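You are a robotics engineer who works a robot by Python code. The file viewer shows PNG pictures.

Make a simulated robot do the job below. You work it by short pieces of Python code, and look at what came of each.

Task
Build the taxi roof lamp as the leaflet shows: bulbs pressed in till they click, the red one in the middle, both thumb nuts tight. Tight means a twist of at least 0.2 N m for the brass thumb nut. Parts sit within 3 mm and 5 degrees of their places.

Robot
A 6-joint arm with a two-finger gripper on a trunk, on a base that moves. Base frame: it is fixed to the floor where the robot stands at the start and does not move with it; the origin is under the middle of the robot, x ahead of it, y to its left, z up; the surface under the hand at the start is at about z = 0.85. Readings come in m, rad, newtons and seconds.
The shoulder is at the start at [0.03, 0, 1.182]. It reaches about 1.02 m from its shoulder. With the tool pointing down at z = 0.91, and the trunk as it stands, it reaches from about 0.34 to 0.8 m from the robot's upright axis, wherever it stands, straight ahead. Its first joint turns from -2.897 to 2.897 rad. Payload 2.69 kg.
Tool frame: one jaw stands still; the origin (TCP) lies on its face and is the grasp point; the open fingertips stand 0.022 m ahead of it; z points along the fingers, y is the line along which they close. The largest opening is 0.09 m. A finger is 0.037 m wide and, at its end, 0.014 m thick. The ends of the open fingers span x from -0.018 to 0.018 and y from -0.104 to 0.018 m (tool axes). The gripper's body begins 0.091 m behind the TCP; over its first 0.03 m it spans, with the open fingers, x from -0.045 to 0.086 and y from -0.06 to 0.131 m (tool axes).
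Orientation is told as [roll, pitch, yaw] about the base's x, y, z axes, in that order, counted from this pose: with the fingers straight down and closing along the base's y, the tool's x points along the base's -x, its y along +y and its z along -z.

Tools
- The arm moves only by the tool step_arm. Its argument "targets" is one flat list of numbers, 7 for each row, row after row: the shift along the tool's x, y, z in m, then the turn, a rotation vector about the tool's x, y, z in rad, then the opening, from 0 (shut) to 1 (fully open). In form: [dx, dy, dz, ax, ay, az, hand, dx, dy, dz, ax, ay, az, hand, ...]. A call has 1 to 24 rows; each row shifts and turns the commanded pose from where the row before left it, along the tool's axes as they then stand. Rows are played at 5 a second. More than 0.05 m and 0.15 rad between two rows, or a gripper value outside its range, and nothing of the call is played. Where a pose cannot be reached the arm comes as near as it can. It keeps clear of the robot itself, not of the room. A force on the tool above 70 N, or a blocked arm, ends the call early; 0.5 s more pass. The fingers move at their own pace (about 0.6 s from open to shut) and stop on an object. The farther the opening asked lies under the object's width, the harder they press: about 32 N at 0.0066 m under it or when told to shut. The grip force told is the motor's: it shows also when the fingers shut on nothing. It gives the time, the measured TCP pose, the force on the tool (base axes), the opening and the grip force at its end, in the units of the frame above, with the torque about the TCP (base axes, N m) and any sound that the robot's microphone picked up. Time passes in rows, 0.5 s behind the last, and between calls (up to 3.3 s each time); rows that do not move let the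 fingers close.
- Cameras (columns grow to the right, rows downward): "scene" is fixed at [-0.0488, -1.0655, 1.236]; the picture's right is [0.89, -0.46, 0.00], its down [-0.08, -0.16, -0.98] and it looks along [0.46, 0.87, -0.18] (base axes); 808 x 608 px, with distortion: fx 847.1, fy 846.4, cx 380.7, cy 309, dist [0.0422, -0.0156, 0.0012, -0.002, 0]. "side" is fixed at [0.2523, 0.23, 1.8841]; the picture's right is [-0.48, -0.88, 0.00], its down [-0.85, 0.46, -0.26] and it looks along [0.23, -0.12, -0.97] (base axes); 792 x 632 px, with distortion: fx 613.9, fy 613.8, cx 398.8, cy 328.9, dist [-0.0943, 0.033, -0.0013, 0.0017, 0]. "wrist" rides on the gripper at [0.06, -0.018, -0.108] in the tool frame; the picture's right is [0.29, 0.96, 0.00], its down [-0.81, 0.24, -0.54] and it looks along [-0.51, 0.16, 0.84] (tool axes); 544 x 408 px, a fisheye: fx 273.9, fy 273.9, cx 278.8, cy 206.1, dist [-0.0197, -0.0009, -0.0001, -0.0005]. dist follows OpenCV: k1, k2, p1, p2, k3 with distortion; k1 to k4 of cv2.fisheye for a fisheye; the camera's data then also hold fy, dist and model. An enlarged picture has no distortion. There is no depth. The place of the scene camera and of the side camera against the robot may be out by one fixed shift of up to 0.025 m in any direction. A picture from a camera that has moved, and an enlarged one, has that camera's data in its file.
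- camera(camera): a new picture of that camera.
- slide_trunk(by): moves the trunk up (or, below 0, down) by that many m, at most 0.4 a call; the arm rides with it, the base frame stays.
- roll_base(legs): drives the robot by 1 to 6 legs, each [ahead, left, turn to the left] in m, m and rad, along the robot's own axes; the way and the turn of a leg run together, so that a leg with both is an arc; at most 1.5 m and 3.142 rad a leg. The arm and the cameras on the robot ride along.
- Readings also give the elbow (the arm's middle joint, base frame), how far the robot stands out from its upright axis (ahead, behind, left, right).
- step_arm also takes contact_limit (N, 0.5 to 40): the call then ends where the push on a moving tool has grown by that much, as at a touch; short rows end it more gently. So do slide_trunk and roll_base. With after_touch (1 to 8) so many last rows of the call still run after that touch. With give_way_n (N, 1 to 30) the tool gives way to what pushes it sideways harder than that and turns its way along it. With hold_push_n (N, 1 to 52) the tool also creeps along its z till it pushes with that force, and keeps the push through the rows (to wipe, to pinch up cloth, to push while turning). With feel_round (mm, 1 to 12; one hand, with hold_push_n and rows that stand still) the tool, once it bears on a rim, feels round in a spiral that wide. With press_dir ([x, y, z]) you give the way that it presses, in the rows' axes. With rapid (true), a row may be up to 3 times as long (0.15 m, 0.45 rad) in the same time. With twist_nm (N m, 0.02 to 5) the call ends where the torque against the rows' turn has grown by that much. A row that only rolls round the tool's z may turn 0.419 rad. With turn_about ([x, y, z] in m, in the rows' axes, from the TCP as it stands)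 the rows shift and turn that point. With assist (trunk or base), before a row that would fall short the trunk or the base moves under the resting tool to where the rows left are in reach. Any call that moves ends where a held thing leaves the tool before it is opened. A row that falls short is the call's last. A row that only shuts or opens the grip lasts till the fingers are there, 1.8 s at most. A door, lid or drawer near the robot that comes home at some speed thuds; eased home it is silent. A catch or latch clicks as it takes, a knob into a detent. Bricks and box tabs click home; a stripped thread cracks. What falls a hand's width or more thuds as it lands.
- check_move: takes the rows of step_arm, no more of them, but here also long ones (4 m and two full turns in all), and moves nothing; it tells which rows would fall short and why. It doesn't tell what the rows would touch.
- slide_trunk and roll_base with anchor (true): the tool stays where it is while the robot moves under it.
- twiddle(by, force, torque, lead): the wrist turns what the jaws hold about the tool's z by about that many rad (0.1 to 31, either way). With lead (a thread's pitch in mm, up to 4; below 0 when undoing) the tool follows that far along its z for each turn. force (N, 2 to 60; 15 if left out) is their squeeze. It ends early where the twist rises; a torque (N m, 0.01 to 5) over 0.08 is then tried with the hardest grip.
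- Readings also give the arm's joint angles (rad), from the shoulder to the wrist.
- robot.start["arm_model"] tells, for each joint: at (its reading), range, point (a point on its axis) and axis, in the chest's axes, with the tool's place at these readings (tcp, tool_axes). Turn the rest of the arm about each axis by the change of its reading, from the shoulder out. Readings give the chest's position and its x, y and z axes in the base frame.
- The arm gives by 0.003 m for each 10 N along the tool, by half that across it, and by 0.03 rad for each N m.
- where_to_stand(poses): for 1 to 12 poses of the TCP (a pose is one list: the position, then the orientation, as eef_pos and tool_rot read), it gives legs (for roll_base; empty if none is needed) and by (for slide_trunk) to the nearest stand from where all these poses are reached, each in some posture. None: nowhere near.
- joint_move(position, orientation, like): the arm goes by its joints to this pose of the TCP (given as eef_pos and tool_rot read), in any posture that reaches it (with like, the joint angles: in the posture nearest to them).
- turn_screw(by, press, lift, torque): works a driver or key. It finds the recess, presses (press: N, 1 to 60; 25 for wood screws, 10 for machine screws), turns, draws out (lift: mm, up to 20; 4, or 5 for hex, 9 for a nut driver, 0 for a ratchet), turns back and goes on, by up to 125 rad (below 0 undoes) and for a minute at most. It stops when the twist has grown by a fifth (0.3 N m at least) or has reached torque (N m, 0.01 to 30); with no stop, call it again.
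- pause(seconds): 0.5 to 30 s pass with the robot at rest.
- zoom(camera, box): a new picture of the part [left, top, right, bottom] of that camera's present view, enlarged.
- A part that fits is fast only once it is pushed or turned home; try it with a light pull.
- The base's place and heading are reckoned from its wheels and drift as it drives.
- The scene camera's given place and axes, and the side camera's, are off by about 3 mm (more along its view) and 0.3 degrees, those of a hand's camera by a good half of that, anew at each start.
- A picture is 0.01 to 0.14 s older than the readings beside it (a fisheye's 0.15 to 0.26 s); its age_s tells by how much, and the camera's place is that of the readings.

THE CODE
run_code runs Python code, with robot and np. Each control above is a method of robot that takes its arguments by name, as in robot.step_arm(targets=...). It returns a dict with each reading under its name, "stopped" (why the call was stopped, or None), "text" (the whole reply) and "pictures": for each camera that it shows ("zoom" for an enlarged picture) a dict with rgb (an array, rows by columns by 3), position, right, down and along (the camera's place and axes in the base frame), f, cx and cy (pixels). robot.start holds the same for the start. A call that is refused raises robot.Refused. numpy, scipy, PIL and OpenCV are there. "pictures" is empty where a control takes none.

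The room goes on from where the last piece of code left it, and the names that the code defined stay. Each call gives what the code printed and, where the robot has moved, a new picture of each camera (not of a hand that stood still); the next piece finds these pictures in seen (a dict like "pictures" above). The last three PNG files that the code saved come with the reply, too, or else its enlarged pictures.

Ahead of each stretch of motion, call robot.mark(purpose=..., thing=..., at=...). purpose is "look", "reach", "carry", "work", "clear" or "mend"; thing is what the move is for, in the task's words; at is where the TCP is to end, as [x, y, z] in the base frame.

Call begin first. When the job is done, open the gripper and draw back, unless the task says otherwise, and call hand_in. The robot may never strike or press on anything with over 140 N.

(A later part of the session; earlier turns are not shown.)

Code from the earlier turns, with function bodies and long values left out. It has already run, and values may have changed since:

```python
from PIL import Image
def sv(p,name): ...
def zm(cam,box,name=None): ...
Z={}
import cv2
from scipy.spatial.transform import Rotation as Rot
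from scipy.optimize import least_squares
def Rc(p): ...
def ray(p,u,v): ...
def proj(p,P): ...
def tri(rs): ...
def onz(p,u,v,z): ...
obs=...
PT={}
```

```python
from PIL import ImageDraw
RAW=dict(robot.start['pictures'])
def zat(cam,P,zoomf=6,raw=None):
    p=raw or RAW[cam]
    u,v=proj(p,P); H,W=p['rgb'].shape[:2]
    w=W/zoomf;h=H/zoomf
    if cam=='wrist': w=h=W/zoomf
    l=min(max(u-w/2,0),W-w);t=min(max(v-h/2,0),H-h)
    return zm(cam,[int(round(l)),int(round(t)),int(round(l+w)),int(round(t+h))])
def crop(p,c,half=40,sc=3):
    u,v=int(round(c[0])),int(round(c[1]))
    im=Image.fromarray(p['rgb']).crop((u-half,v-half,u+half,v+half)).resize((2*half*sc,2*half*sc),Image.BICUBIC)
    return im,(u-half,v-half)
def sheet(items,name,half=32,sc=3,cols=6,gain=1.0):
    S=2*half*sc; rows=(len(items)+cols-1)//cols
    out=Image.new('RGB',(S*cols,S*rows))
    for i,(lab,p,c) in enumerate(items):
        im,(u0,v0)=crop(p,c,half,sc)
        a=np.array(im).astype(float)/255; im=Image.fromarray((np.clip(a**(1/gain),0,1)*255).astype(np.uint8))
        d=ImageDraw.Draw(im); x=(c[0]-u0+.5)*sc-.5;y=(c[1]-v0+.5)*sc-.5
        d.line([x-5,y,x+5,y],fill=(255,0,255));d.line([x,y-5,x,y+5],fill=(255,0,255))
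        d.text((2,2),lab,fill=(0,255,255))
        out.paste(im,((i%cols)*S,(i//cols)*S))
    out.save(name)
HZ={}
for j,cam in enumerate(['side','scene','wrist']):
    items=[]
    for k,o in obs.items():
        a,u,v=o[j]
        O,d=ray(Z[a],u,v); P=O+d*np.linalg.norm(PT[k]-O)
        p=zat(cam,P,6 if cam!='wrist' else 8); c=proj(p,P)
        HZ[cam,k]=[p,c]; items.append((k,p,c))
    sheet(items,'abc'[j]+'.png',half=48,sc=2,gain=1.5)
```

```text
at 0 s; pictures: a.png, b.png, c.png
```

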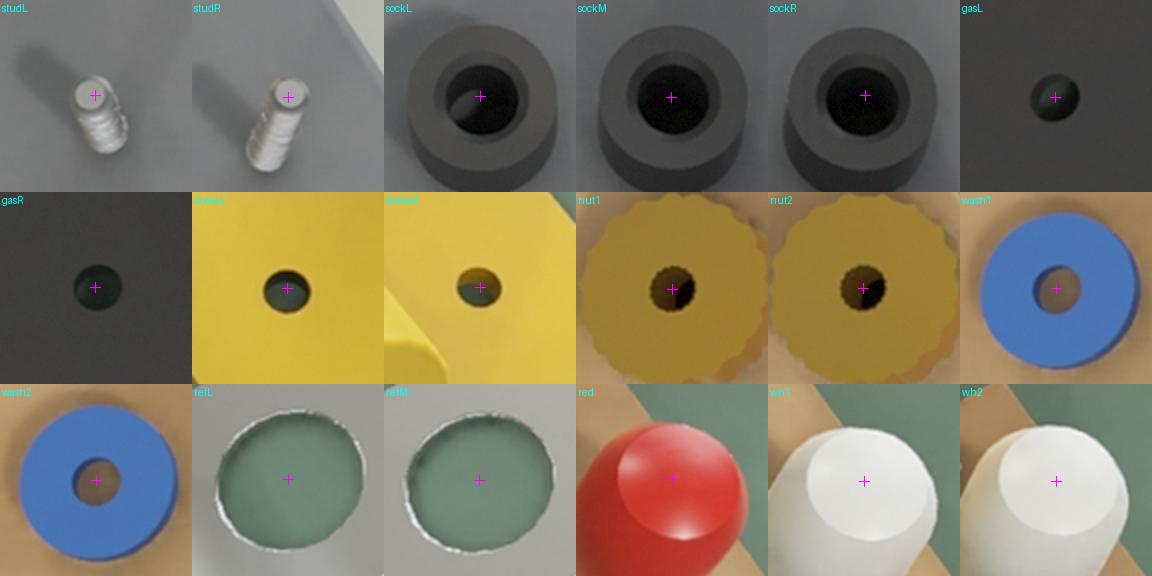

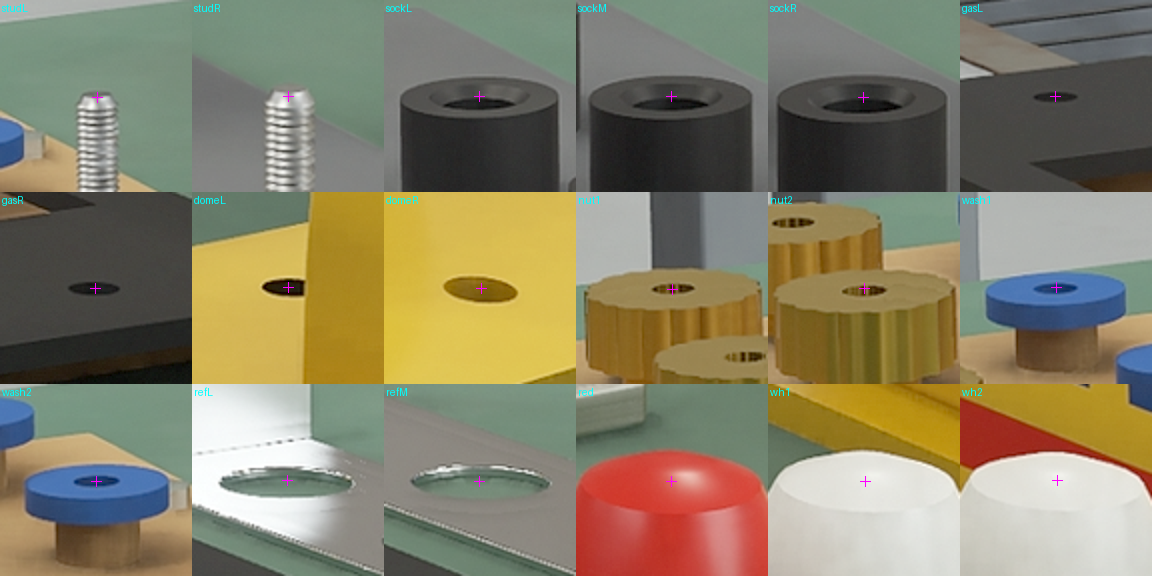

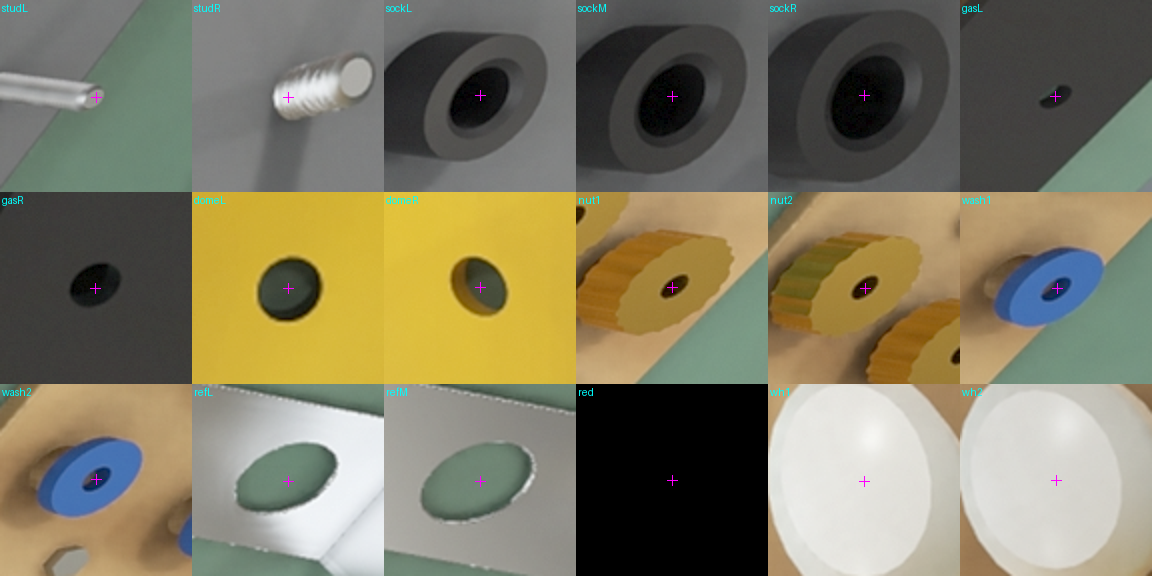

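```python
names=list(obs)
cor={'side':[(-4,-2),(2,-4),(2,1.5),(2.5,.5),(-2.5,3),(0,.5),(2.5,.5),(0,3.5),(-1,0),(.5,-.5),(0,0),(.5,1.5),(0,2),(2.5,2),(1,3),(7,3),(3.5,3),(2.5,-1)],
'scene':[(1,-2),(2,-5),(.5,2),(-.5,2),(-1,2),(0,.5),(-1,0),(3,0),(0,1),(1,0),(0,2),(-.5,1),(0,0),(-1,1),(1,0),(0,2),(0,2),(-2,4)],
'wrist':[(-1,-1),(69,-20),(6,2),(6,2.5),(9,1.5),(.5,1),(0,-3),(1.5,1),(-1,-1),(2.5,-1),(0,-.5),(-1,1),(0,0),(-1,-3),(-2,0),None,(-8,-1),(-10,-1)]}
def camd(p): return {k:v for k,v in p.items() if k!='rgb'}
OBS=[]  # cam, camdata, name, uv, sigma(px)
for cam in cor:
    for k,c in zip(names,cor[cam]):
        if c is None: continue
        p,c0=HZ[cam,k]
        OBS.append((cam,camd(p),k,np.array(c0)+np.array(c)/2,0.6 if k not in('red','wh1','wh2','refL','refM') else 1.5))
CAL={'side':np.zeros(6),'scene':np.zeros(6),'wrist':np.zeros(6)}
def fix(cam,p,cal=None):
    c=(cal or CAL)[cam]; q=dict(p); R=Rc(p)
    if cam=='wrist': q['position']=np.array(p['position'])+R.T@c[:3]
    else: q['position']=np.array(p['position'])+c[:3]
    R2=Rot.from_rotvec(c[3:]).as_matrix()@R
    q['right'],q['down'],q['along']=R2
    return q
def BA(OBS,PT,extra=None,verbose=True):
    ns=sorted({o[2] for o in OBS})
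    def unpack(x):
        s=x[:3]; cal={'side':x[3:9]+np.r_[s,0,0,0],'scene':x[9:15]+np.r_[s,0,0,0],'wrist':x[15:21]}
        return cal,{n:x[21+3*i:24+3*i] for i,n in enumerate(ns)}
    def res(x):
        cal,P=unpack(x); r=[]
        for cam,p,k,uv,s in OBS: r+=list((proj(fix(cam,p,cal),P[k])-uv)/s)
        r+=list(x[:3]/0.015)+list(x[3:6]/.003)+list(x[6:9]/.004)+list(x[9:12]/.003)+list(x[12:15]/.004)+list(x[15:18]/.0015)+list(x[18:21]/.0025)
        if extra: r+=extra(P)
        return np.array(r)
    x0=np.r_[np.zeros(21),np.concatenate([PT[n] for n in ns])]
    s=least_squares(res,x0,x_scale=0.001)
    cal,P=unpack(s.x)
    if verbose:
        print('cost',s.cost,len(s.fun),'shift',s.x[:3]); print(cal)
        for i,o in enumerate(OBS):
            e=s.fun[2*i:2*i+2]
            if np.abs(e).max()>2: print('  resid',o[0],o[2],e)
    return cal,P
CAL,P=BA(OBS,PT)
for k in names: print(k,P[k])
```

```text
cost 8.119374738094994 127 shift [-0.0062 -0.0111  0.0062]
{'side': array([-0.0059, -0.0113,  0.0055, -0.0021,  0.0044, -0.0024]), 'scene': array([-0.0068, -0.0114,  0.0071,  0.0046,  0.0005, -0.0002]), 'wrist': array([ 0.0001,  0.    ,  0.0001,  0.    , -0.0012, -0.    ])}
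studL [0.4673 0.2008 0.9074]
studR [ 0.4766 -0.0687  0.907 ]
sockL [0.4703 0.1161 0.8973]
sockM [0.4719 0.0661 0.8972]
sockR [0.4737 0.0162 0.8972]
gasL [0.6506 0.4073 0.8675]
gasR [0.6597 0.1374 0.8673]
domeL [ 0.6252 -0.0568  0.8543]
domeR [ 0.651  -0.3255  0.8542]
nut1 [0.4547 0.3777 0.8715]
nut2 [0.4495 0.332  0.8715]
wash1 [0.499  0.3932 0.8675]
wash2 [0.5007 0.3413 0.8675]
refL [0.7596 0.3791 0.8515]
refM [0.7631 0.3293 0.8515]
red [ 0.4528 -0.2546  0.9011]
wh1 [ 0.5027 -0.2529  0.9012]
wh2 [ 0.5526 -0.2513  0.9011]
at 0 s; pictures: none, as the robot has not moved
```

```python
PT.update(P)
def cam_of(k): return {'s':'side','c':'scene','w':'wrist'}[k[0]]
def F(k): return fix(cam_of(k),Z[k])
def T(*a):
    P,e=tri([ray(F(k),u,v) for k,u,v in a]); return P,np.round(max(e),4)
def onplane(p,u,v,P0,n):
    o,d=ray(p,u,v); n=np.array(n,float); return o+d*((np.array(P0)-o)@n)/(d@n)
def vert(k,u,v,P0):
    p=F(k); n=np.array(P0)-p['position']; n[2]=0
    return onplane(p,u,v,P0,n)
print('window',[onz(F('s1'),u,v,.8674) for u,v in [(213,381),(567,190),(615,277),(261,471)]])
print('gasket outer',[onz(F('s1'),u,v,.8674) for u,v in [(100,406),(645,114),(668,120),(733,230),(725,251),(175,554),(153,548),(90,430)]])
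g=onz(F('c1'),529,411,.8674); print('gasket thick',g,vert('c1',529,426,g))
print('rack bar',T(('s1',667,296),('c1',415,396)),'rack corner',T(('s1',689,299),('c1',421,436)))
print('stud foot',vert('c2',549,345,PT['studR']),vert('c3',537,318,PT['studL']))
print('stud dia',np.linalg.norm(vert('c3',526,280,PT['studL'])-vert('c3',547.5,280,PT['studL'])))
print('sock dia',np.linalg.norm(vert('c1',167,490,PT['sockR'])-vert('c1',248,490,PT['sockR'])),'foot',vert('c1',207,523,PT['sockR']))
print('refl wall L',T(('s1',46,236),('c1',501,152)),T(('s1',88,309),('c1',396,165)))
print('refl wall R',T(('s1',370,146),('c1',648,251)))
print('refl corners',[onz(F('s1'),u,v,.8515) for u,v in [(106,323),(381,163),(311,155)]])
for nm,k,uu,vs in [('red','c5',224,[220,235,262,358,378,410])]:
    print(nm,[vert(k,uu,v,PT[nm])[2].round(4) for v in vs],np.linalg.norm(vert(k,163,300,PT[nm])-vert(k,284,300,PT[nm])),np.linalg.norm(vert(k,176,400,PT[nm])-vert(k,267,400,PT[nm])))
print('nut',[vert('c3',313,v,PT['nut2'])[2].round(4) for v in [257,295,311]],np.linalg.norm(vert('c3',268,275,PT['nut2'])-vert('c3',360,275,PT['nut2'])))
print('wash',[vert('c3',462,v,PT['wash2'])[2].round(4) for v in [245,258,284]],np.linalg.norm(vert('c3',426,250,PT['wash2'])-vert('c3',499,250,PT['wash2'])),np.linalg.norm(vert('c3',441,275,PT['wash2'])-vert('c3',485,275,PT['wash2'])))
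print('dome foot',[onz(F('c4'),u,v,.8543) for u,v in [(225,250),(543,381),(645,356)]],[onz(F('s4'),u,v,.8543) for u,v in [(219,442),(148,352)]])
print('leaflet',T(('s1',541,134),('c1',702,365)))
for nm,a,b in [('TL',(223,96),(509,220)),('TR',(458,-5),(703,241)),('BR',(487,139),(617,437))]:
    print(nm,tri([ray(fix('side',RAW['side']),*a),ray(fix('scene',RAW['scene']),*b)]))
E0=np.array(robot.start['eef_pos'])
R0=np.diag([-1.,1,-1])
def Rt(rpy): return Rot.from_euler('xyz',rpy).as_matrix()@R0
Rs=Rt(robot.start['tool_rot'])
def tl(P): return Rs.T@(P-E0)
print('pivot',tl(tri([ray(F('c7'),368,112),ray(fix('wrist',RAW['wrist']),70,293)])[0]))
for u,v in [(212,603),(324,600),(217,295),(332,293)]: print('fixed face',tl(onplane(F('c7'),u,v,E0,[0,1,0])))
for u,v in [(186,598),(188,362),(158,355),(160,120),(480,540),(468,500),(433,358),(385,160),(515,487),(500,548)]: print('x=.018',(u,v),tl(onplane(F('c7'),u,v,E0-[.018,0,0],[1,0,0])))
Z['w5']=zm('wrist',[10,100,150,300],'a.png')
Z['w6']=zm('wrist',[235,135,355,255],'b.png')
```

```text
window [array([0.6773, 0.3674, 0.8674]), array([0.6831, 0.178 , 0.8674]), array([0.6323, 0.1776, 0.8674]), array([0.6263, 0.3656, 0.8674])]
gasket outer [array([0.6916, 0.4191, 0.8674]), array([0.7003, 0.1271, 0.8674]), array([0.6921, 0.1187, 0.8674]), array([0.6264, 0.1172, 0.8674]), array([0.6187, 0.1254, 0.8674]), array([0.6092, 0.4169, 0.8674]), array([0.6167, 0.4247, 0.8674]), array([0.6831, 0.4279, 0.8674])]
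gasket thick [0.6263 0.1167 0.8674] [0.6263 0.1167 0.8629]
rack bar (array([0.6127, 0.1601, 0.8634]), np.float64(0.0006)) rack corner (array([0.6097, 0.1509, 0.8538]), np.float64(0.0005))
stud foot [ 0.4763 -0.0686  0.8814] [0.4673 0.2008 0.8814]
stud dia 0.005929817394364744
sock dia 0.020841464103866725 foot [0.4736 0.0163 0.8813]
refl wall L (array([0.7798, 0.4071, 0.8729]), np.float64(0.0001)) (array([0.7359, 0.404 , 0.8733]), np.float64(0.0))
refl wall R (array([0.7471, 0.2515, 0.8731]), np.float64(0.0003))
refl corners [array([0.7356, 0.4031, 0.8515]), array([0.7467, 0.2513, 0.8515]), array([0.7672, 0.2798, 0.8515])]
red [np.float64(0.9045), np.float64(0.9014), np.float64(0.8957), np.float64(0.8755), np.float64(0.8713), np.float64(0.8645)] 0.02413230688567841 0.018220854052720618
nut [np.float64(0.8718), np.float64(0.8601), np.float64(0.8552)] 0.027233196481028794
wash [np.float64(0.8676), np.float64(0.8635), np.float64(0.8553)] 0.022127693393386636 0.013349986679361239
dome foot [array([ 0.6002, -0.0979,  0.8543]), array([ 0.6209, -0.2895,  0.8543]), array([ 0.6747, -0.2868,  0.8543])] [array([ 0.6008, -0.0984,  0.8543]), array([ 0.6573, -0.092 ,  0.8543])]
leaflet (array([0.721 , 0.1755, 0.8557]), np.float64(0.0004))
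TL (array([0.8676, 0.1817, 1.1159]), [np.float64(0.0030775175728954556), np.float64(0.003077517572895436)])
TR (array([ 0.8815, -0.234 ,  1.1073]), [np.float64(0.011079612793397385), np.float64(0.011079612793397106)])
BR (array([ 0.7449, -0.2415,  0.8523]), [np.float64(0.001254194183724295), np.float64(0.0012541941837242614)])
pivot [ 0.0097 -0.0486 -0.0819]
fixed face [ 0.012  -0.      0.0224]
fixed face [-0.0179 -0.      0.0228]
fixed face [ 0.0126 -0.     -0.0441]
fixed face [-0.0178 -0.     -0.0443]
x=.018 (186, 598) [0.018  0.0013 0.0212]
x=.018 (188, 362) [ 0.018   0.0025 -0.0298]
x=.018 (158, 355) [ 0.018   0.0142 -0.0309]
x=.018 (160, 120) [ 0.0181  0.0153 -0.0814]
x=.018 (480, 540) [ 0.018  -0.1019  0.0025]
x=.018 (468, 500) [ 0.018  -0.0976 -0.0052]
x=.018 (433, 358) [ 0.018  -0.0847 -0.033 ]
x=.018 (385, 160) [ 0.0181 -0.0666 -0.0723]
x=.018 (515, 487) [ 0.018  -0.1126 -0.0086]
x=.018 (500, 548) [ 0.018  -0.1084  0.0037]
at 0 s; pictures: a.png, b.png
```

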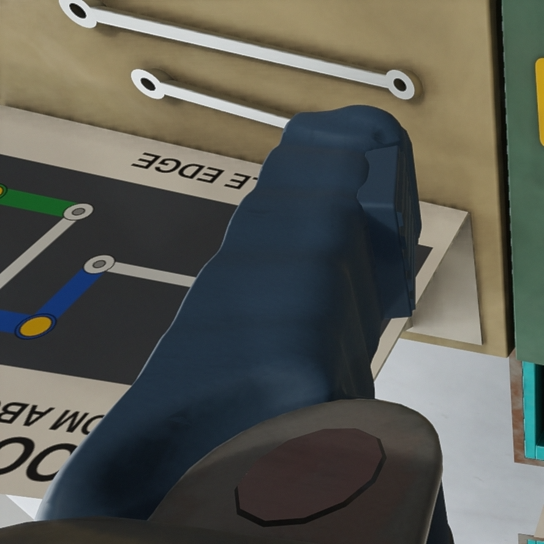

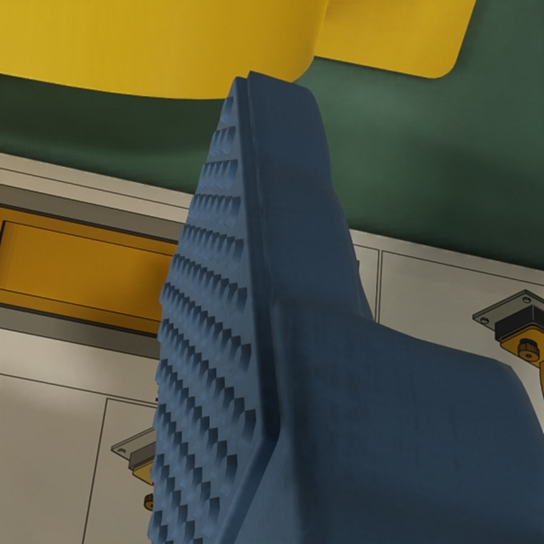

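```python
print('fixed pad corner',tl(T(('w6',237,77),('c7',212,603))[0]),T(('w6',237,77),('c7',212,603))[1])
print('fixed pad top corner',tl(T(('w6',263,450),('c7',217,295))[0]),T(('w6',263,450),('c7',217,295))[1])
for xx in (.015,.018):
  for k,u,v in [('w6',237,77),('w6',263,450),('w6',250,72),('w6',310,90),('w6',332,195),('w6',372,320),('w6',510,368),('w5',398,146),('w5',411,316),('w5',367,151),('w5',385,143),('w5',300,112),('w5',286,135),('w5',360,106),('w5',310,475)]:
    print(xx,k,(u,v),tl(onplane(F(k),u,v,E0+Rs@[xx,0,0],Rs[:,0])))
for k,u,v in [('w5',411,143),('w5',421,240),('w6',163,285)]:
    print(-.015,k,(u,v),tl(onplane(F(k),u,v,E0+Rs@[-.015,0,0],Rs[:,0])))
p=zm('wrist',[45,105,125,225]); Z['w7']=p
a=(np.clip((p['rgb']/255.)**.55*1.3,0,1)*255).astype(np.uint8); Image.fromarray(a).resize((1088,1088),Image.BICUBIC).save('a.png')
p=Z['c7']
a=(np.clip((p['rgb']/255.)**.55*1.2,0,1)*255).astype(np.uint8); Image.fromarray(a[280:600,380:700]).resize((960,960),Image.BICUBIC).save('b.png')
```

```text
fixed pad corner [0.0122 0.     0.0224] 0.0001
fixed pad top corner [ 0.0117  0.0004 -0.0443] 0.0006
0.015 w6 (237, 77) [ 0.015  -0.001   0.0147]
0.015 w6 (263, 450) [ 0.015  -0.0014 -0.0497]
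0.015 w6 (250, 72) [0.015  0.0006 0.0174]
0.015 w6 (310, 90) [0.015  0.0076 0.0173]
0.015 w6 (332, 195) [ 0.015   0.0074 -0.009 ]
0.015 w6 (372, 320) [ 0.015   0.0085 -0.0301]
0.015 w6 (510, 368) [ 0.015   0.0196 -0.0319]
0.015 w5 (398, 146) [ 0.015  -0.0837 -0.0147]
0.015 w5 (411, 316) [ 0.015  -0.0508 -0.0633]
0.015 w5 (367, 151) [ 0.015  -0.0854 -0.0209]
0.015 w5 (385, 143) [ 0.015 -0.086 -0.015]
0.015 w5 (300, 112) [ 0.015  -0.105  -0.0113]
0.015 w5 (286, 135) [ 0.015  -0.0977 -0.0233]
0.015 w5 (360, 106) [ 0.015  -0.1024  0.0014]
0.015 w5 (310, 475) [ 0.015  -0.0455 -0.0847]
0.018 w6 (237, 77) [ 0.018  -0.0023  0.0061]
0.018 w6 (263, 450) [ 0.018  -0.0026 -0.0537]
0.018 w6 (250, 72) [ 0.018  -0.0008  0.0086]
0.018 w6 (310, 90) [0.018  0.0057 0.0085]
0.018 w6 (332, 195) [ 0.018   0.0056 -0.0159]
0.018 w6 (372, 320) [ 0.018   0.0065 -0.0355]
0.018 w6 (510, 368) [ 0.018   0.0169 -0.0372]
0.018 w5 (398, 146) [ 0.018  -0.0791 -0.0212]
0.018 w5 (411, 316) [ 0.018  -0.0486 -0.0664]
0.018 w5 (367, 151) [ 0.018  -0.0807 -0.027 ]
0.018 w5 (385, 143) [ 0.018  -0.0813 -0.0215]
0.018 w5 (300, 112) [ 0.018  -0.0989 -0.018 ]
0.018 w5 (286, 135) [ 0.018  -0.0922 -0.0292]
0.018 w5 (360, 106) [ 0.018  -0.0965 -0.0063]
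0.018 w5 (310, 475) [ 0.018  -0.0436 -0.0863]
-0.015 w5 (411, 143) [-0.015  -0.1287  0.0561]
-0.015 w5 (421, 240) [-0.015  -0.0889 -0.0036]
-0.015 w6 (163, 285) [-0.015  -0.0008  0.0194]
at 0 s; pictures: a.png, b.png
```

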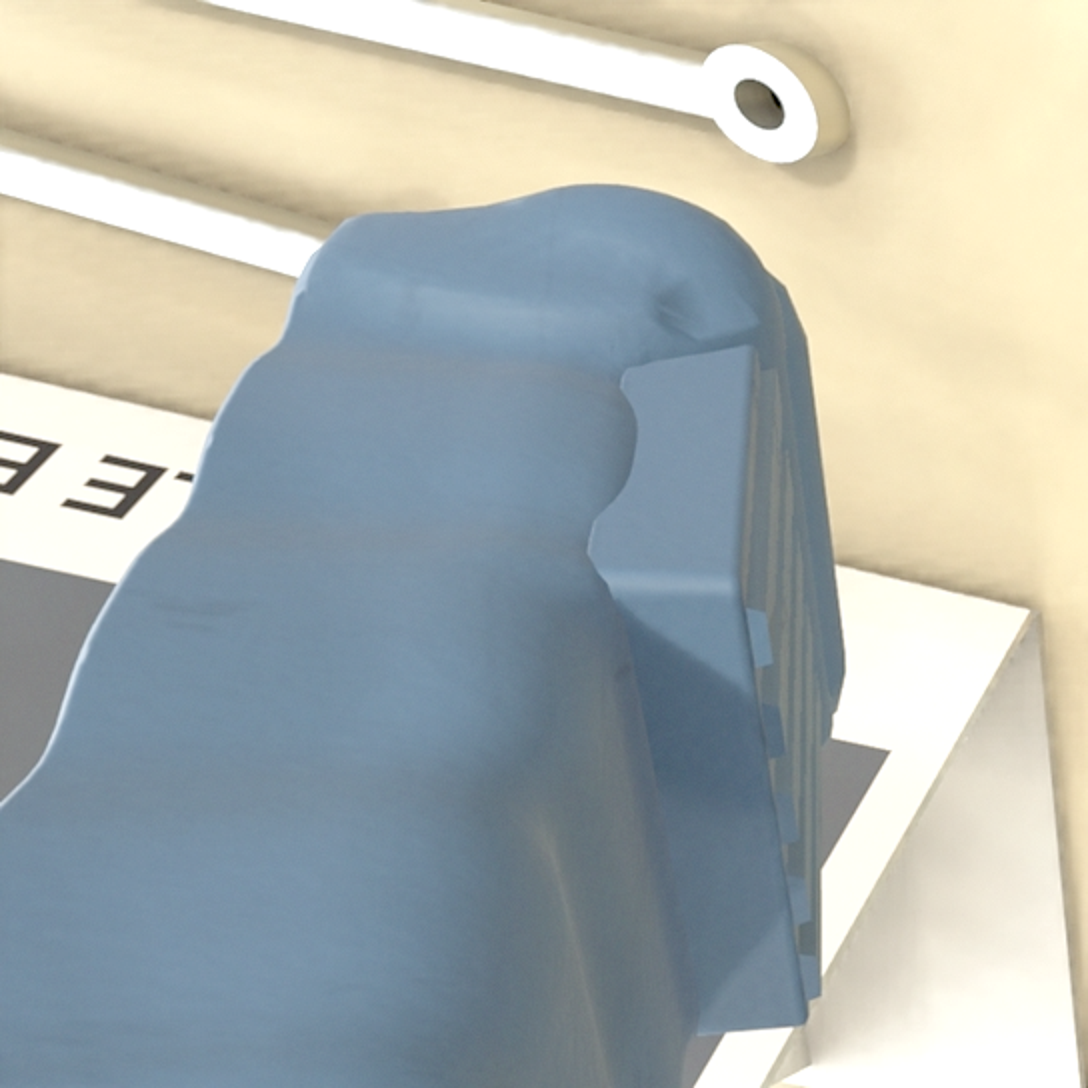

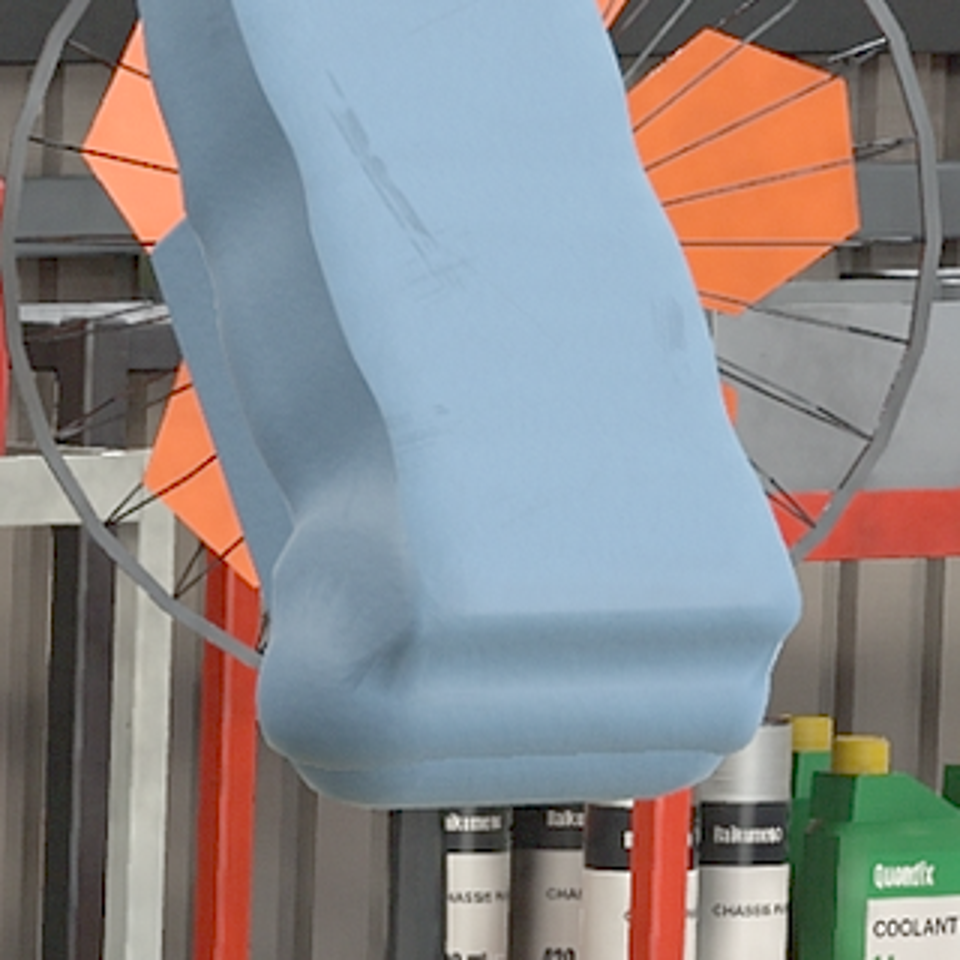

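```python
q,e=T(('w7',370,289),('c7',430.7,364)); print(tl(q),e); xx=tl(q)[0]
for u,v in [(376,173),(395,148),(386,135),(403,168),(300,92),(175,108),(403,510)]:
    print((u,v),[tl(onplane(F('w7'),u,v,E0+Rs@[x,0,0],Rs[:,0])) for x in (xx,.012)])
for u,v in [(260,700),(300,790),(370,806),(420,620),(420,690),(400,760),(262,590)]:
    print('c',(u,v),[tl(onplane(F('c7'),u/3+380,v/3+280,E0+Rs@[x,0,0],Rs[:,0])) for x in (xx,.012)])
for u,v in [(800,600),(770,690),(750,745),(720,770),(670,798)]:
    print('c far',(u,v),[tl(onplane(F('c7'),u/3+380,v/3+280,E0+Rs@[x,0,0],Rs[:,0])) for x in (-.018,)])
p=F('s7')
im=Image.fromarray((np.clip((p['rgb']/255.)**.55*1.2,0,1)*255).astype(np.uint8)); d=ImageDraw.Draw(im)
for y,c in [(0,'red'),(.01,'yellow'),(.018,'lime')]:
    q=proj(p,[E0+Rs@[x,y,.0224] for x in (-.018,.012)]); d.line([tuple(q[0]),tuple(q[1])],fill=c)
im.crop((250,350,530,630)).resize((840,840),Image.BICUBIC).save('a.png')
```

```text
[ 0.0108 -0.0742 -0.0313] 0.0002
(376, 173) [array([ 0.0108, -0.0902, -0.0054]), array([ 0.012 , -0.0884, -0.008 ])]
(395, 148) [array([ 0.0108, -0.0936,  0.0033]), array([ 0.012 , -0.0917,  0.0005])]
(386, 135) [array([ 0.0108, -0.0968,  0.0066]), array([ 0.012 , -0.0948,  0.0037])]
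(403, 168) [array([ 0.0108, -0.0894, -0.002 ]), array([ 0.012 , -0.0876, -0.0046])]
(300, 92) [array([ 0.0108, -0.1112,  0.0128]), array([ 0.012 , -0.1089,  0.0098])]
(175, 108) [array([ 0.0108, -0.1133, -0.0028]), array([ 0.012 , -0.1109, -0.0054])]
(403, 510) [array([ 0.0108, -0.054 , -0.0588]), array([ 0.012 , -0.0531, -0.0601])]
c (260, 700) [array([ 0.0108, -0.0879, -0.0018]), array([ 0.012 , -0.0895, -0.002 ])]
c (300, 790) [array([ 0.0108, -0.0926,  0.0039]), array([ 0.012 , -0.0941,  0.0038])]
c (370, 806) [array([ 0.0108, -0.1003,  0.0046]), array([ 0.012 , -0.1018,  0.0044])]
c (420, 620) [array([ 0.0108, -0.1049, -0.0081]), array([ 0.012 , -0.1064, -0.0082])]
c (420, 690) [array([ 0.0108, -0.1052, -0.0034]), array([ 0.012 , -0.1067, -0.0036])]
c (400, 760) [array([ 0.0108, -0.1033,  0.0013]), array([ 0.012 , -0.1048,  0.0012])]
c (262, 590) [array([ 0.0108, -0.0877, -0.0092]), array([ 0.012 , -0.0893, -0.0093])]
c far (800, 600) [array([-0.018 , -0.1088, -0.0089])]
c far (770, 690) [array([-0.018 , -0.106 , -0.0027])]
c far (750, 745) [array([-0.018 , -0.1042,  0.0011])]
c far (720, 770) [array([-0.018 , -0.1011,  0.003 ])]
c far (670, 798) [array([-0.018 , -0.0959,  0.0052])]
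at 0 s; pictures: a.png
```

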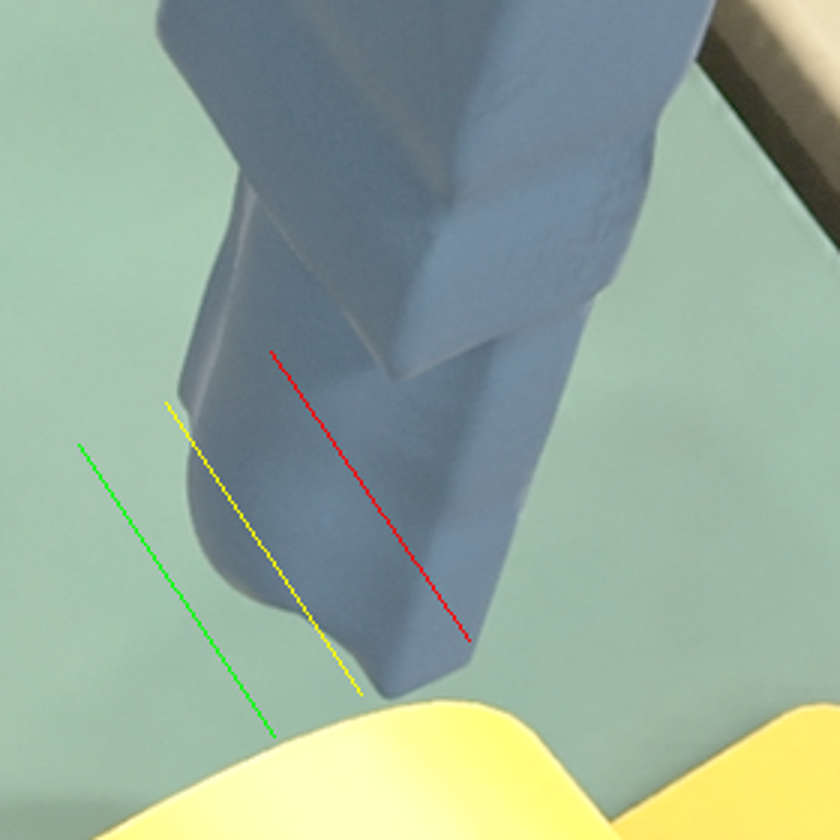

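```python
from scipy.spatial.transform import Slerp
print('housing',[onz(F('s2'),u,v,.8800) for u,v in [(87,380),(620,77),(711,212),(174,528)]])
# fixed pad corner as a further tie point
PT['pad0']=E0+Rs@[.0122,0,.0224]
OBS+= [('side',camd(Z['s7']),'pad0',np.array([250+469/3,350+659/3]),1.5),('scene',camd(Z['c7']),'pad0',np.array([212,603.]),1.5),('wrist',camd(Z['w6']),'pad0',np.array([237,77.]),1.5)]
CAL,P=BA(OBS,PT)
for k in P: print(k,P[k],(P[k]-PT[k])*1000)
PT.update(P)
def RY(yaw,tilt=0.):
    # tilt>0: swinging jaw's tip goes lower
    return Rot.from_euler('z',yaw).as_matrix()@R0@Rot.from_euler('x',-tilt).as_matrix()
def rpy(R): return Rot.from_matrix(R@R0.T).as_euler('xyz')
class S: pass
S.p=E0.copy(); S.R=Rs.copy(); S.h=1.0; S.last=robot.start
def rows_of(poses,p=None,R=None):
    p=S.p if p is None else p; R=S.R if R is None else R; out=[]
    for q,Q,h in poses:
        out+=list(R.T@(q-p))+list(Rot.from_matrix(R.T@Q).as_rotvec())+[float(np.clip(h,0,1))]
        p,R=q,Q
    return [float(x) for x in out]
def rounded(pts,rad):
    pts=[np.array(p,float) for p in pts]; out=[pts[0]]
    for i in range(1,len(pts)-1):
        a,b,c=pts[i-1],pts[i],pts[i+1]; r=rad[i-1] if hasattr(rad,'__len__') else rad
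        la,lc=np.linalg.norm(a-b),np.linalg.norm(c-b)
        A=b+(a-b)*min(r/la,1 if i==1 else .5); C=b+(c-b)*min(r/lc,1 if i==len(pts)-2 else .5)
        for t in np.linspace(0,1,20): out.append((1-t)**2*A+2*t*(1-t)*b+t*t*C)
    out.append(pts[-1]); return np.array(out)
def ease(t,a=.25):
    t=np.clip(t,0,1); v=1/(1-a)
    return np.where(t<a,v*t*t/(2*a),np.where(t>1-a,1-v*(1-t)**2/(2*a),v*(t-a/2)))
def plan(pts,R=None,h=None,step=.04,rad=.05,n=None,rw=(0,1),hw=(0,1),nmin=3):
    R=S.R if R is None else R; h=S.h if h is None else h
    C=rounded([S.p]+list(pts),rad); s=np.r_[0,np.cumsum(np.linalg.norm(np.diff(C,axis=0),axis=1))]
    rv=Rot.from_matrix(S.R.T@R).as_rotvec(); ang=np.linalg.norm(rv)
    if n is None: n=int(max(nmin,np.ceil(s[-1]/step/.75),np.ceil(ang/.14/.8/(rw[1]-rw[0]))))
    out=[]
    for i in range(1,n+1):
        t=i/n; u=ease(t)*s[-1]
        q=np.array([np.interp(u,s,C[:,j]) for j in range(3)])
        Q=S.R@Rot.from_rotvec(rv*ease((t-rw[0])/(rw[1]-rw[0]),.2)).as_matrix()
        out.append((q,Q,S.h+(h-S.h)*float(np.clip((t-hw[0])/(hw[1]-hw[0]),0,1))))
    return out
def report(r):
    S.last=r; S.mp=np.array(r['eef_pos']); S.mR=Rt(r['tool_rot'])
    print(r['text']); print('  meas-cmd mm',(S.mp-S.p)*1000,'rot mrad',Rot.from_matrix(S.mR@S.R.T).as_rotvec()*1000)
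def run(poses,**kw):
    r=robot.step_arm(targets=rows_of(poses),**kw)
    S.p,S.R,S.h=poses[-1][0].copy(),poses[-1][1].copy(),poses[-1][2]
    report(r); return r
def yaw_of(L,R_): d=L-R_; return np.arctan2(d[1],d[0])
gC=(PT['gasL']+PT['gasR'])/2; gY=yaw_of(PT['gasL'],PT['gasR'])
bC=(PT['studL']+PT['studR'])/2; bY=yaw_of(PT['studL'],PT['studR'])
print(gC,np.degrees(gY),bC,np.degrees(bY))
tilt=np.radians(10); Rg=RY(gY,tilt); Rg0=RY(gY)
print('tips z',(Rg@[0,0,.0224])[2],(Rg@[0,-.088,.009])[2])
# fixed pad (x centre -0.003, 6.5 mm above its tip) 3 mm off the gasket's near top edge
pg=gC+Rg0[:,1]*(.041+.003)-Rg@[-.003,0,.016]
pl=plan([pg+[0,0,.16],pg+[0,0,.045]],Rg,1.0,rad=.11,rw=(0,.85))
print(pg,len(pl)); print(robot.check_move(targets=rows_of(pl))['text'])
```

```text
housing [array([0.5082, 0.2234, 0.88  ]), array([ 0.5188, -0.0876,  0.88  ]), array([ 0.4346, -0.0908,  0.88  ]), array([0.4225, 0.2196, 0.88  ])]
cost 10.3171608484709 133 shift [-0.0049 -0.0111  0.0071]
{'side': array([-0.0041, -0.0116,  0.007 , -0.0004,  0.0038, -0.0019]), 'scene': array([-0.0058, -0.011 ,  0.0075,  0.0051,  0.0009,  0.0006]), 'wrist': array([ 0.0001,  0.    ,  0.0001,  0.0005, -0.0007,  0.0003])}
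domeL [ 0.6255 -0.057   0.8544] [ 0.2271 -0.1333  0.081 ]
domeR [ 0.6512 -0.3256  0.8546] [ 0.2122 -0.064   0.3751]
gasL [0.6509 0.4076 0.8671] [ 0.2884  0.3026 -0.4527]
gasR [0.66   0.1374 0.8672] [ 0.2539 -0.0034 -0.1484]
nut1 [0.4549 0.3779 0.871 ] [ 0.2201  0.2362 -0.5121]
nut2 [0.4498 0.3322 0.871 ] [ 0.2206  0.1548 -0.4577]
pad0 [ 0.5802 -0.1547  1.1551] [ 0.0354  0.1104 -0.1923]
red [ 0.453  -0.2549  0.9014] [ 0.2452 -0.3314  0.2789]
refL [0.7598 0.3794 0.8511] [ 0.2752  0.2617 -0.3718]
refM [0.7634 0.3295 0.8512] [ 0.2692  0.2072 -0.3184]
sockL [0.4705 0.116  0.8971] [ 0.242  -0.1238 -0.1667]
sockM [0.4721 0.0659 0.8971] [ 0.2436 -0.1651 -0.103 ]
sockR [0.474  0.016  0.8972] [ 0.2469 -0.194  -0.0407]
studL [0.4676 0.2008 0.9071] [ 0.2458 -0.0284 -0.2699]
studR [ 0.4768 -0.069   0.9071] [ 0.256  -0.2163  0.0614]
wash1 [0.4992 0.3935 0.8669] [ 0.24    0.2691 -0.5128]
wash2 [0.5009 0.3415 0.8671] [ 0.2409  0.1819 -0.4484]
wh1 [ 0.5029 -0.253   0.9015] [ 0.2805 -0.1622  0.2496]
wh2 [ 0.5529 -0.2514  0.9013] [ 0.2515 -0.1348  0.2654]
[0.6554 0.2725 0.8671] 91.92611364837927 [0.4722 0.0659 0.9071] 91.95938954456558
tips z -0.02205969366747346 -0.02414430941179974
[0.6143 0.2681 0.8829] 18
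every row is in reach
at 0 s; pictures: scene, wrist, side
```

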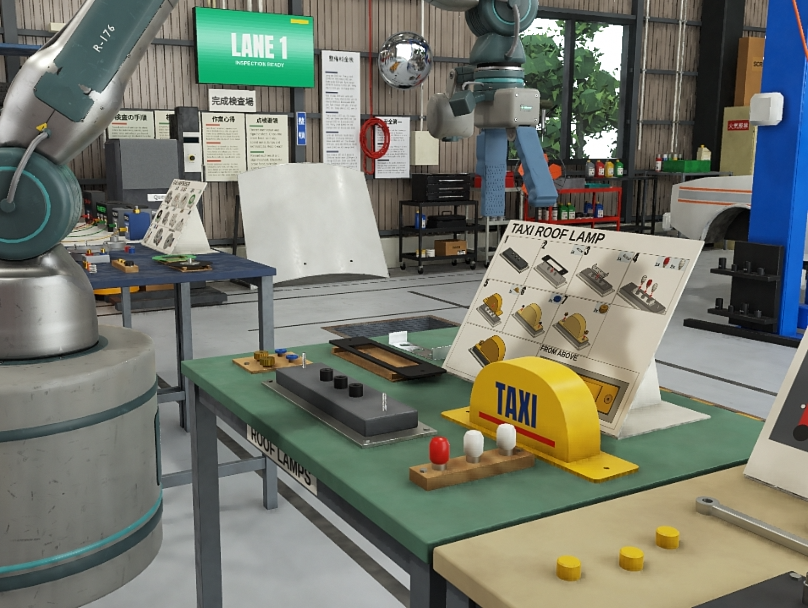

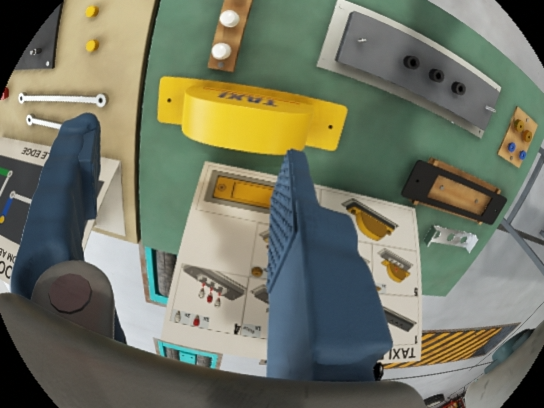

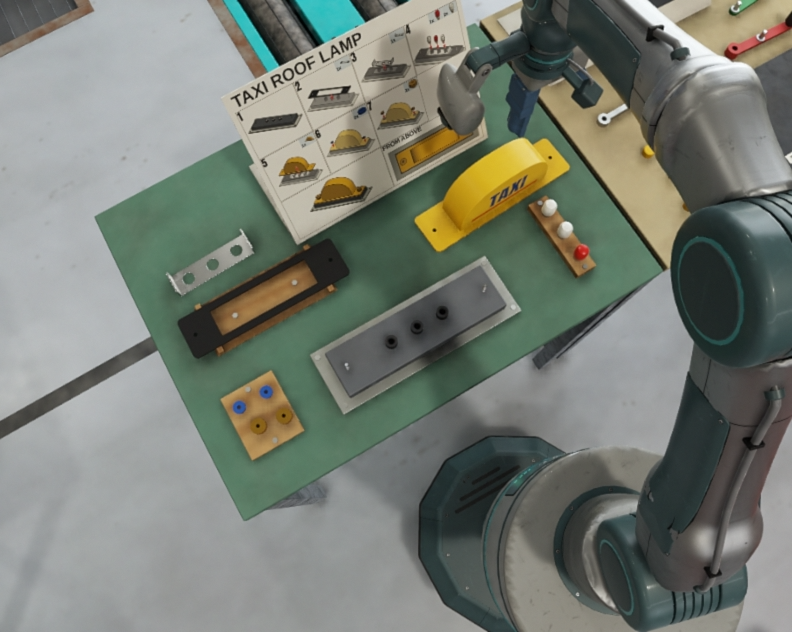

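```python
robot.mark(purpose='reach',thing='gasket',at=[float(x) for x in pg])
r=run(pl)
print(r['pictures'].keys())
def now():
    for c in ('scene','side','wrist'): RAW[c]=robot.camera(camera=c)['pictures'][c]
def look(cam,P,zf=6,name=None,gain=1.0):
    p=fix(cam,zat(cam,P,zf,raw=fix(cam,RAW[cam])))
    if name: Image.fromarray((np.clip((p['rgb']/255.)**(1/gain),0,1)*255).astype(np.uint8)).save(name)
    return p
now()
a=look('scene',gC+[0,0,.05],6,'a.png',1.3)
b=look('side',gC,4,'b.png',1.3)
```

```text
clock: 4.8
eef_pos: [0.6134, 0.2696, 0.9298]
tool_rot: [0.174, -0.001, 1.604]
ft_force: [0.3, -0.4, -0.2]
torque: [-0.01, 0.01, -0.01]
opening: 0.0901
grip_force: 0.0
joint angles: [-0.408, 0.99, 0.0, 1.262, 0.075, 1.049, -1.237]
elbow: [0.361, 0.1418, 1.3717]
joints allow a turn about the tool's z of: [4.189, -1.745]
trunk travel left (down, up): [-0.251, 0.289]
robot x, y, heading: [-0.0011, -0.0024, -0.005]
stands out: [0.722, 0.27, 0.324, 0.27]
chest position: [0.0047, 0.0021, 1.182]
chest axes: [[1.0, 0.0, -0.0037], [0.0, 1.0, -0.0014], [0.0037, 0.0014, 1.0]]
  meas-cmd mm [-0.9494  1.463   1.9173] rot mrad [ 1.0172 -0.4992 -0.4136]
dict_keys([])
at 5 s; pictures: scene, wrist, side, a.png, b.png
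```

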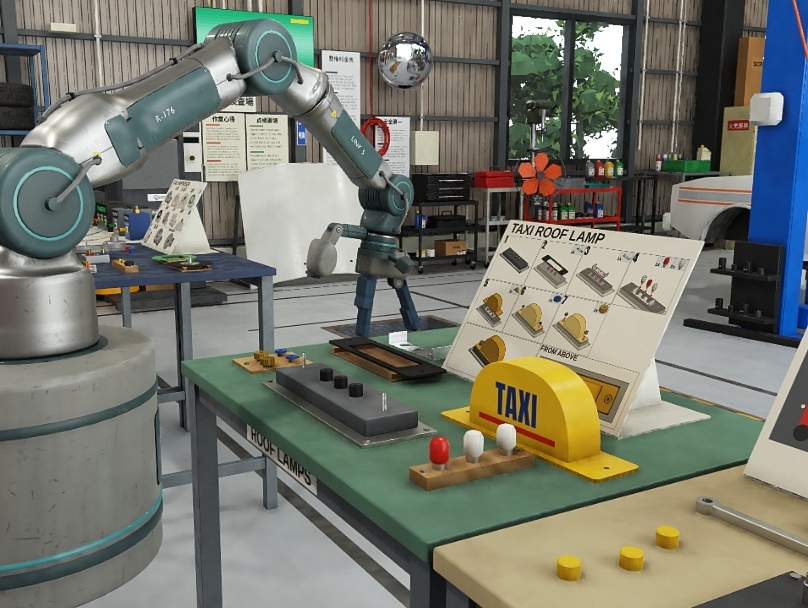

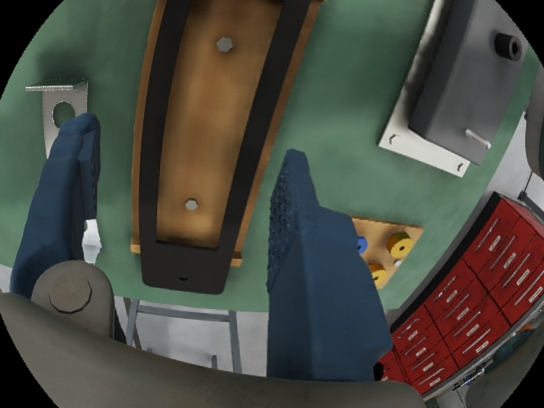

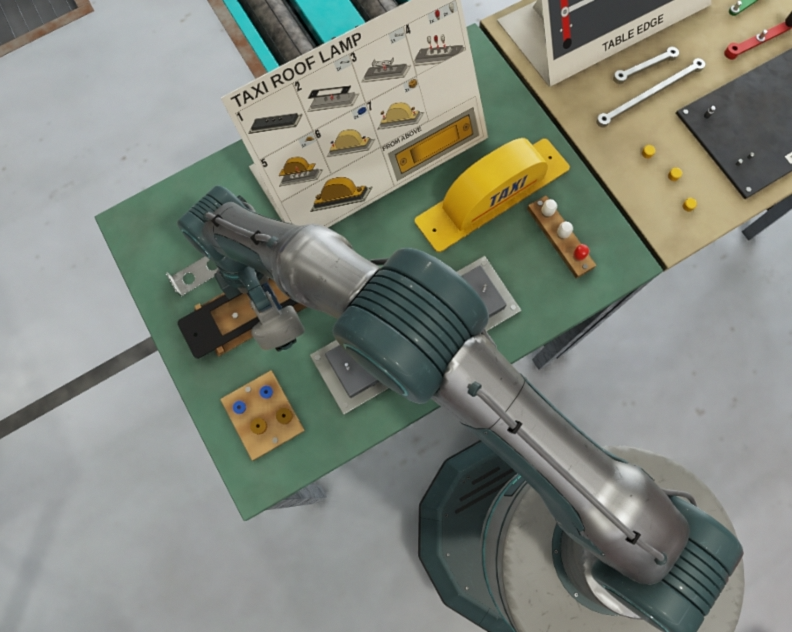

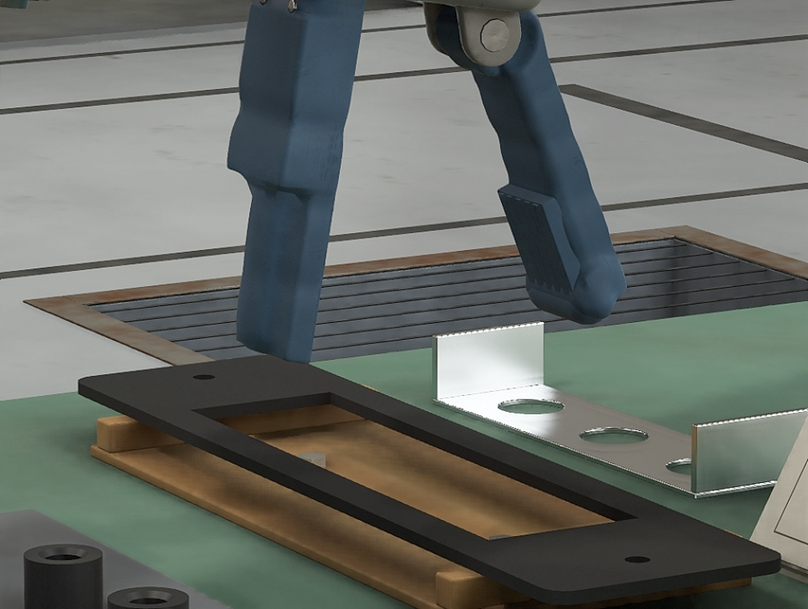

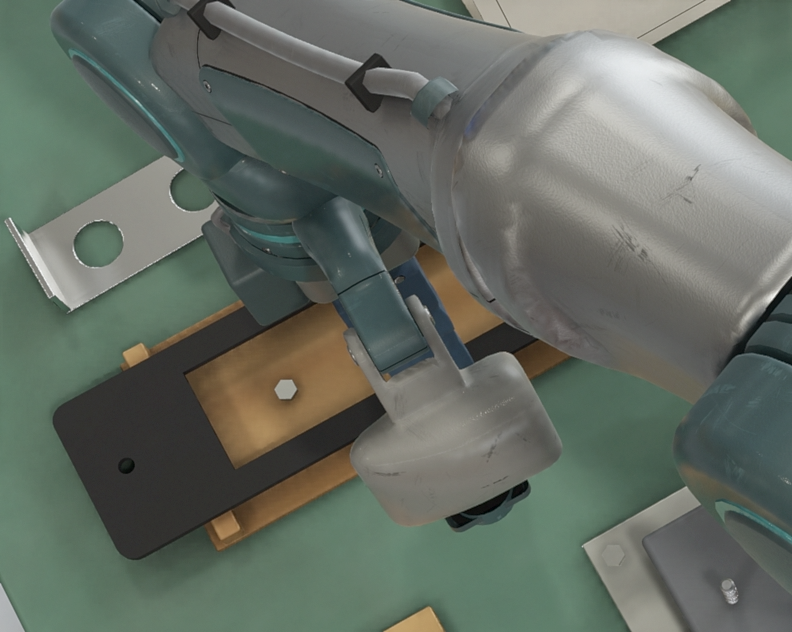

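```python
def tlm(P): return S.mR.T@(P-S.mp)
def W(t): return S.mp+S.mR@np.array(t,float)
def circ(c,r,n=36): return [np.array(c)+[r*np.cos(t),r*np.sin(t),0] for t in np.linspace(0,2*np.pi,n+1)]
def over(p,name,pts=(),lines=(),gain=1.3,box=None,sc=1):
    im=Image.fromarray((np.clip((p['rgb']/255.)**(1/gain),0,1)*255).astype(np.uint8))
    o=np.zeros(2)
    if box: im=im.crop(box); o=np.array(box[:2])
    if sc!=1: im=im.resize((int(im.width*sc),int(im.height*sc)),Image.BICUBIC)
    d=ImageDraw.Draw(im)
    f=lambda P:(proj(p,P)-o+.5)*sc-.5
    for P in pts:
        x,y=f(P); d.line([x-5,y,x+5,y],fill=(255,0,255));d.line([x,y-5,x,y+5],fill=(255,0,255))
    for L in lines:
        d.line([tuple(q) for q in f(L)],fill=(0,255,0))
    im.save(name)
for u,v in [(309,363),(291,362),(600,322),(585,300),(576,291),(580,268),(626,284),(494,34),(542,206)]:
    print((u,v),tlm(onplane(a,u,v,W([.0115,0,0]),S.mR[:,0])))
over(a,'a.png',[W([.0122,0,.0224]),W([.0097,-.0486,-.0819]),W([.0108,-.0902,-.0054]),W([.0108,-.0742,-.0313])],box=(200,0,680,400),sc=2,gain=1.7)
items=[]
for k in ['gasL','studL','sockL','nut2','nut1']:
    p=look('wrist',PT[k],8); items.append((k,p,proj(p,PT[k])))
PT['refR']=2*PT['refM']-PT['refL']
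p=look('wrist',PT['refR'],4); items.append(('refR',p,proj(p,PT['refR'])))
sheet(items,'b.png',half=80,sc=2,cols=3,gain=1.5)
for k,p,c in items: print(k,p['f'],c,np.linalg.norm(PT[k]-p['position']))
print(camd(RAW['wrist']), tlm(RAW['wrist']['position']),tl(robot.start['pictures']['wrist']['position']))
```

```text
(309, 363) [ 0.0115 -0.0054  0.0237]
(291, 362) [0.0115 0.0009 0.0238]
(600, 322) [ 0.0115 -0.1071  0.0041]
(585, 300) [ 0.0115 -0.1003 -0.0024]
(576, 291) [ 0.0115 -0.0965 -0.005 ]
(580, 268) [ 0.0115 -0.0966 -0.0123]
(626, 284) [ 0.0115 -0.1145 -0.0085]
(494, 34) [ 0.0115 -0.0524 -0.0818]
(542, 206) [ 0.0115 -0.0792 -0.0305]
gasL 1706.5 [296.104  247.9792] 0.25810939475519445
studL 889.6 [219.8113 300.4925] 0.2237788464224278
sockL 357.6 [311.1369 407.7041] 0.24528557609615131
nut2 1627.6 [243.2478 252.7729] 0.28715289114723686
nut1 1711.7 [244.9062 249.3954] 0.30623332879635123
refR 264.8 [277.6196 446.4857] 0.22476734809221127
{'position': array([0.6534, 0.2088, 1.0318]), 'right': array([-0.933 , -0.3199,  0.1651]), 'down': array([-0.174 ,  0.8021,  0.5713]), 'along': array([-0.3152,  0.5043, -0.8039]), 'f': 273.9, 'cx': 278.8, 'cy': 206.1, 'fy': 273.9, 'dist': array([-0.0197, -0.0009, -0.0001, -0.0005]), 'model': 'fisheye', 'age_s': 0.234} [ 0.062  -0.0197 -0.1071] [ 0.0576 -0.0188 -0.1072]
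at 5 s; pictures: a.png, b.png
```

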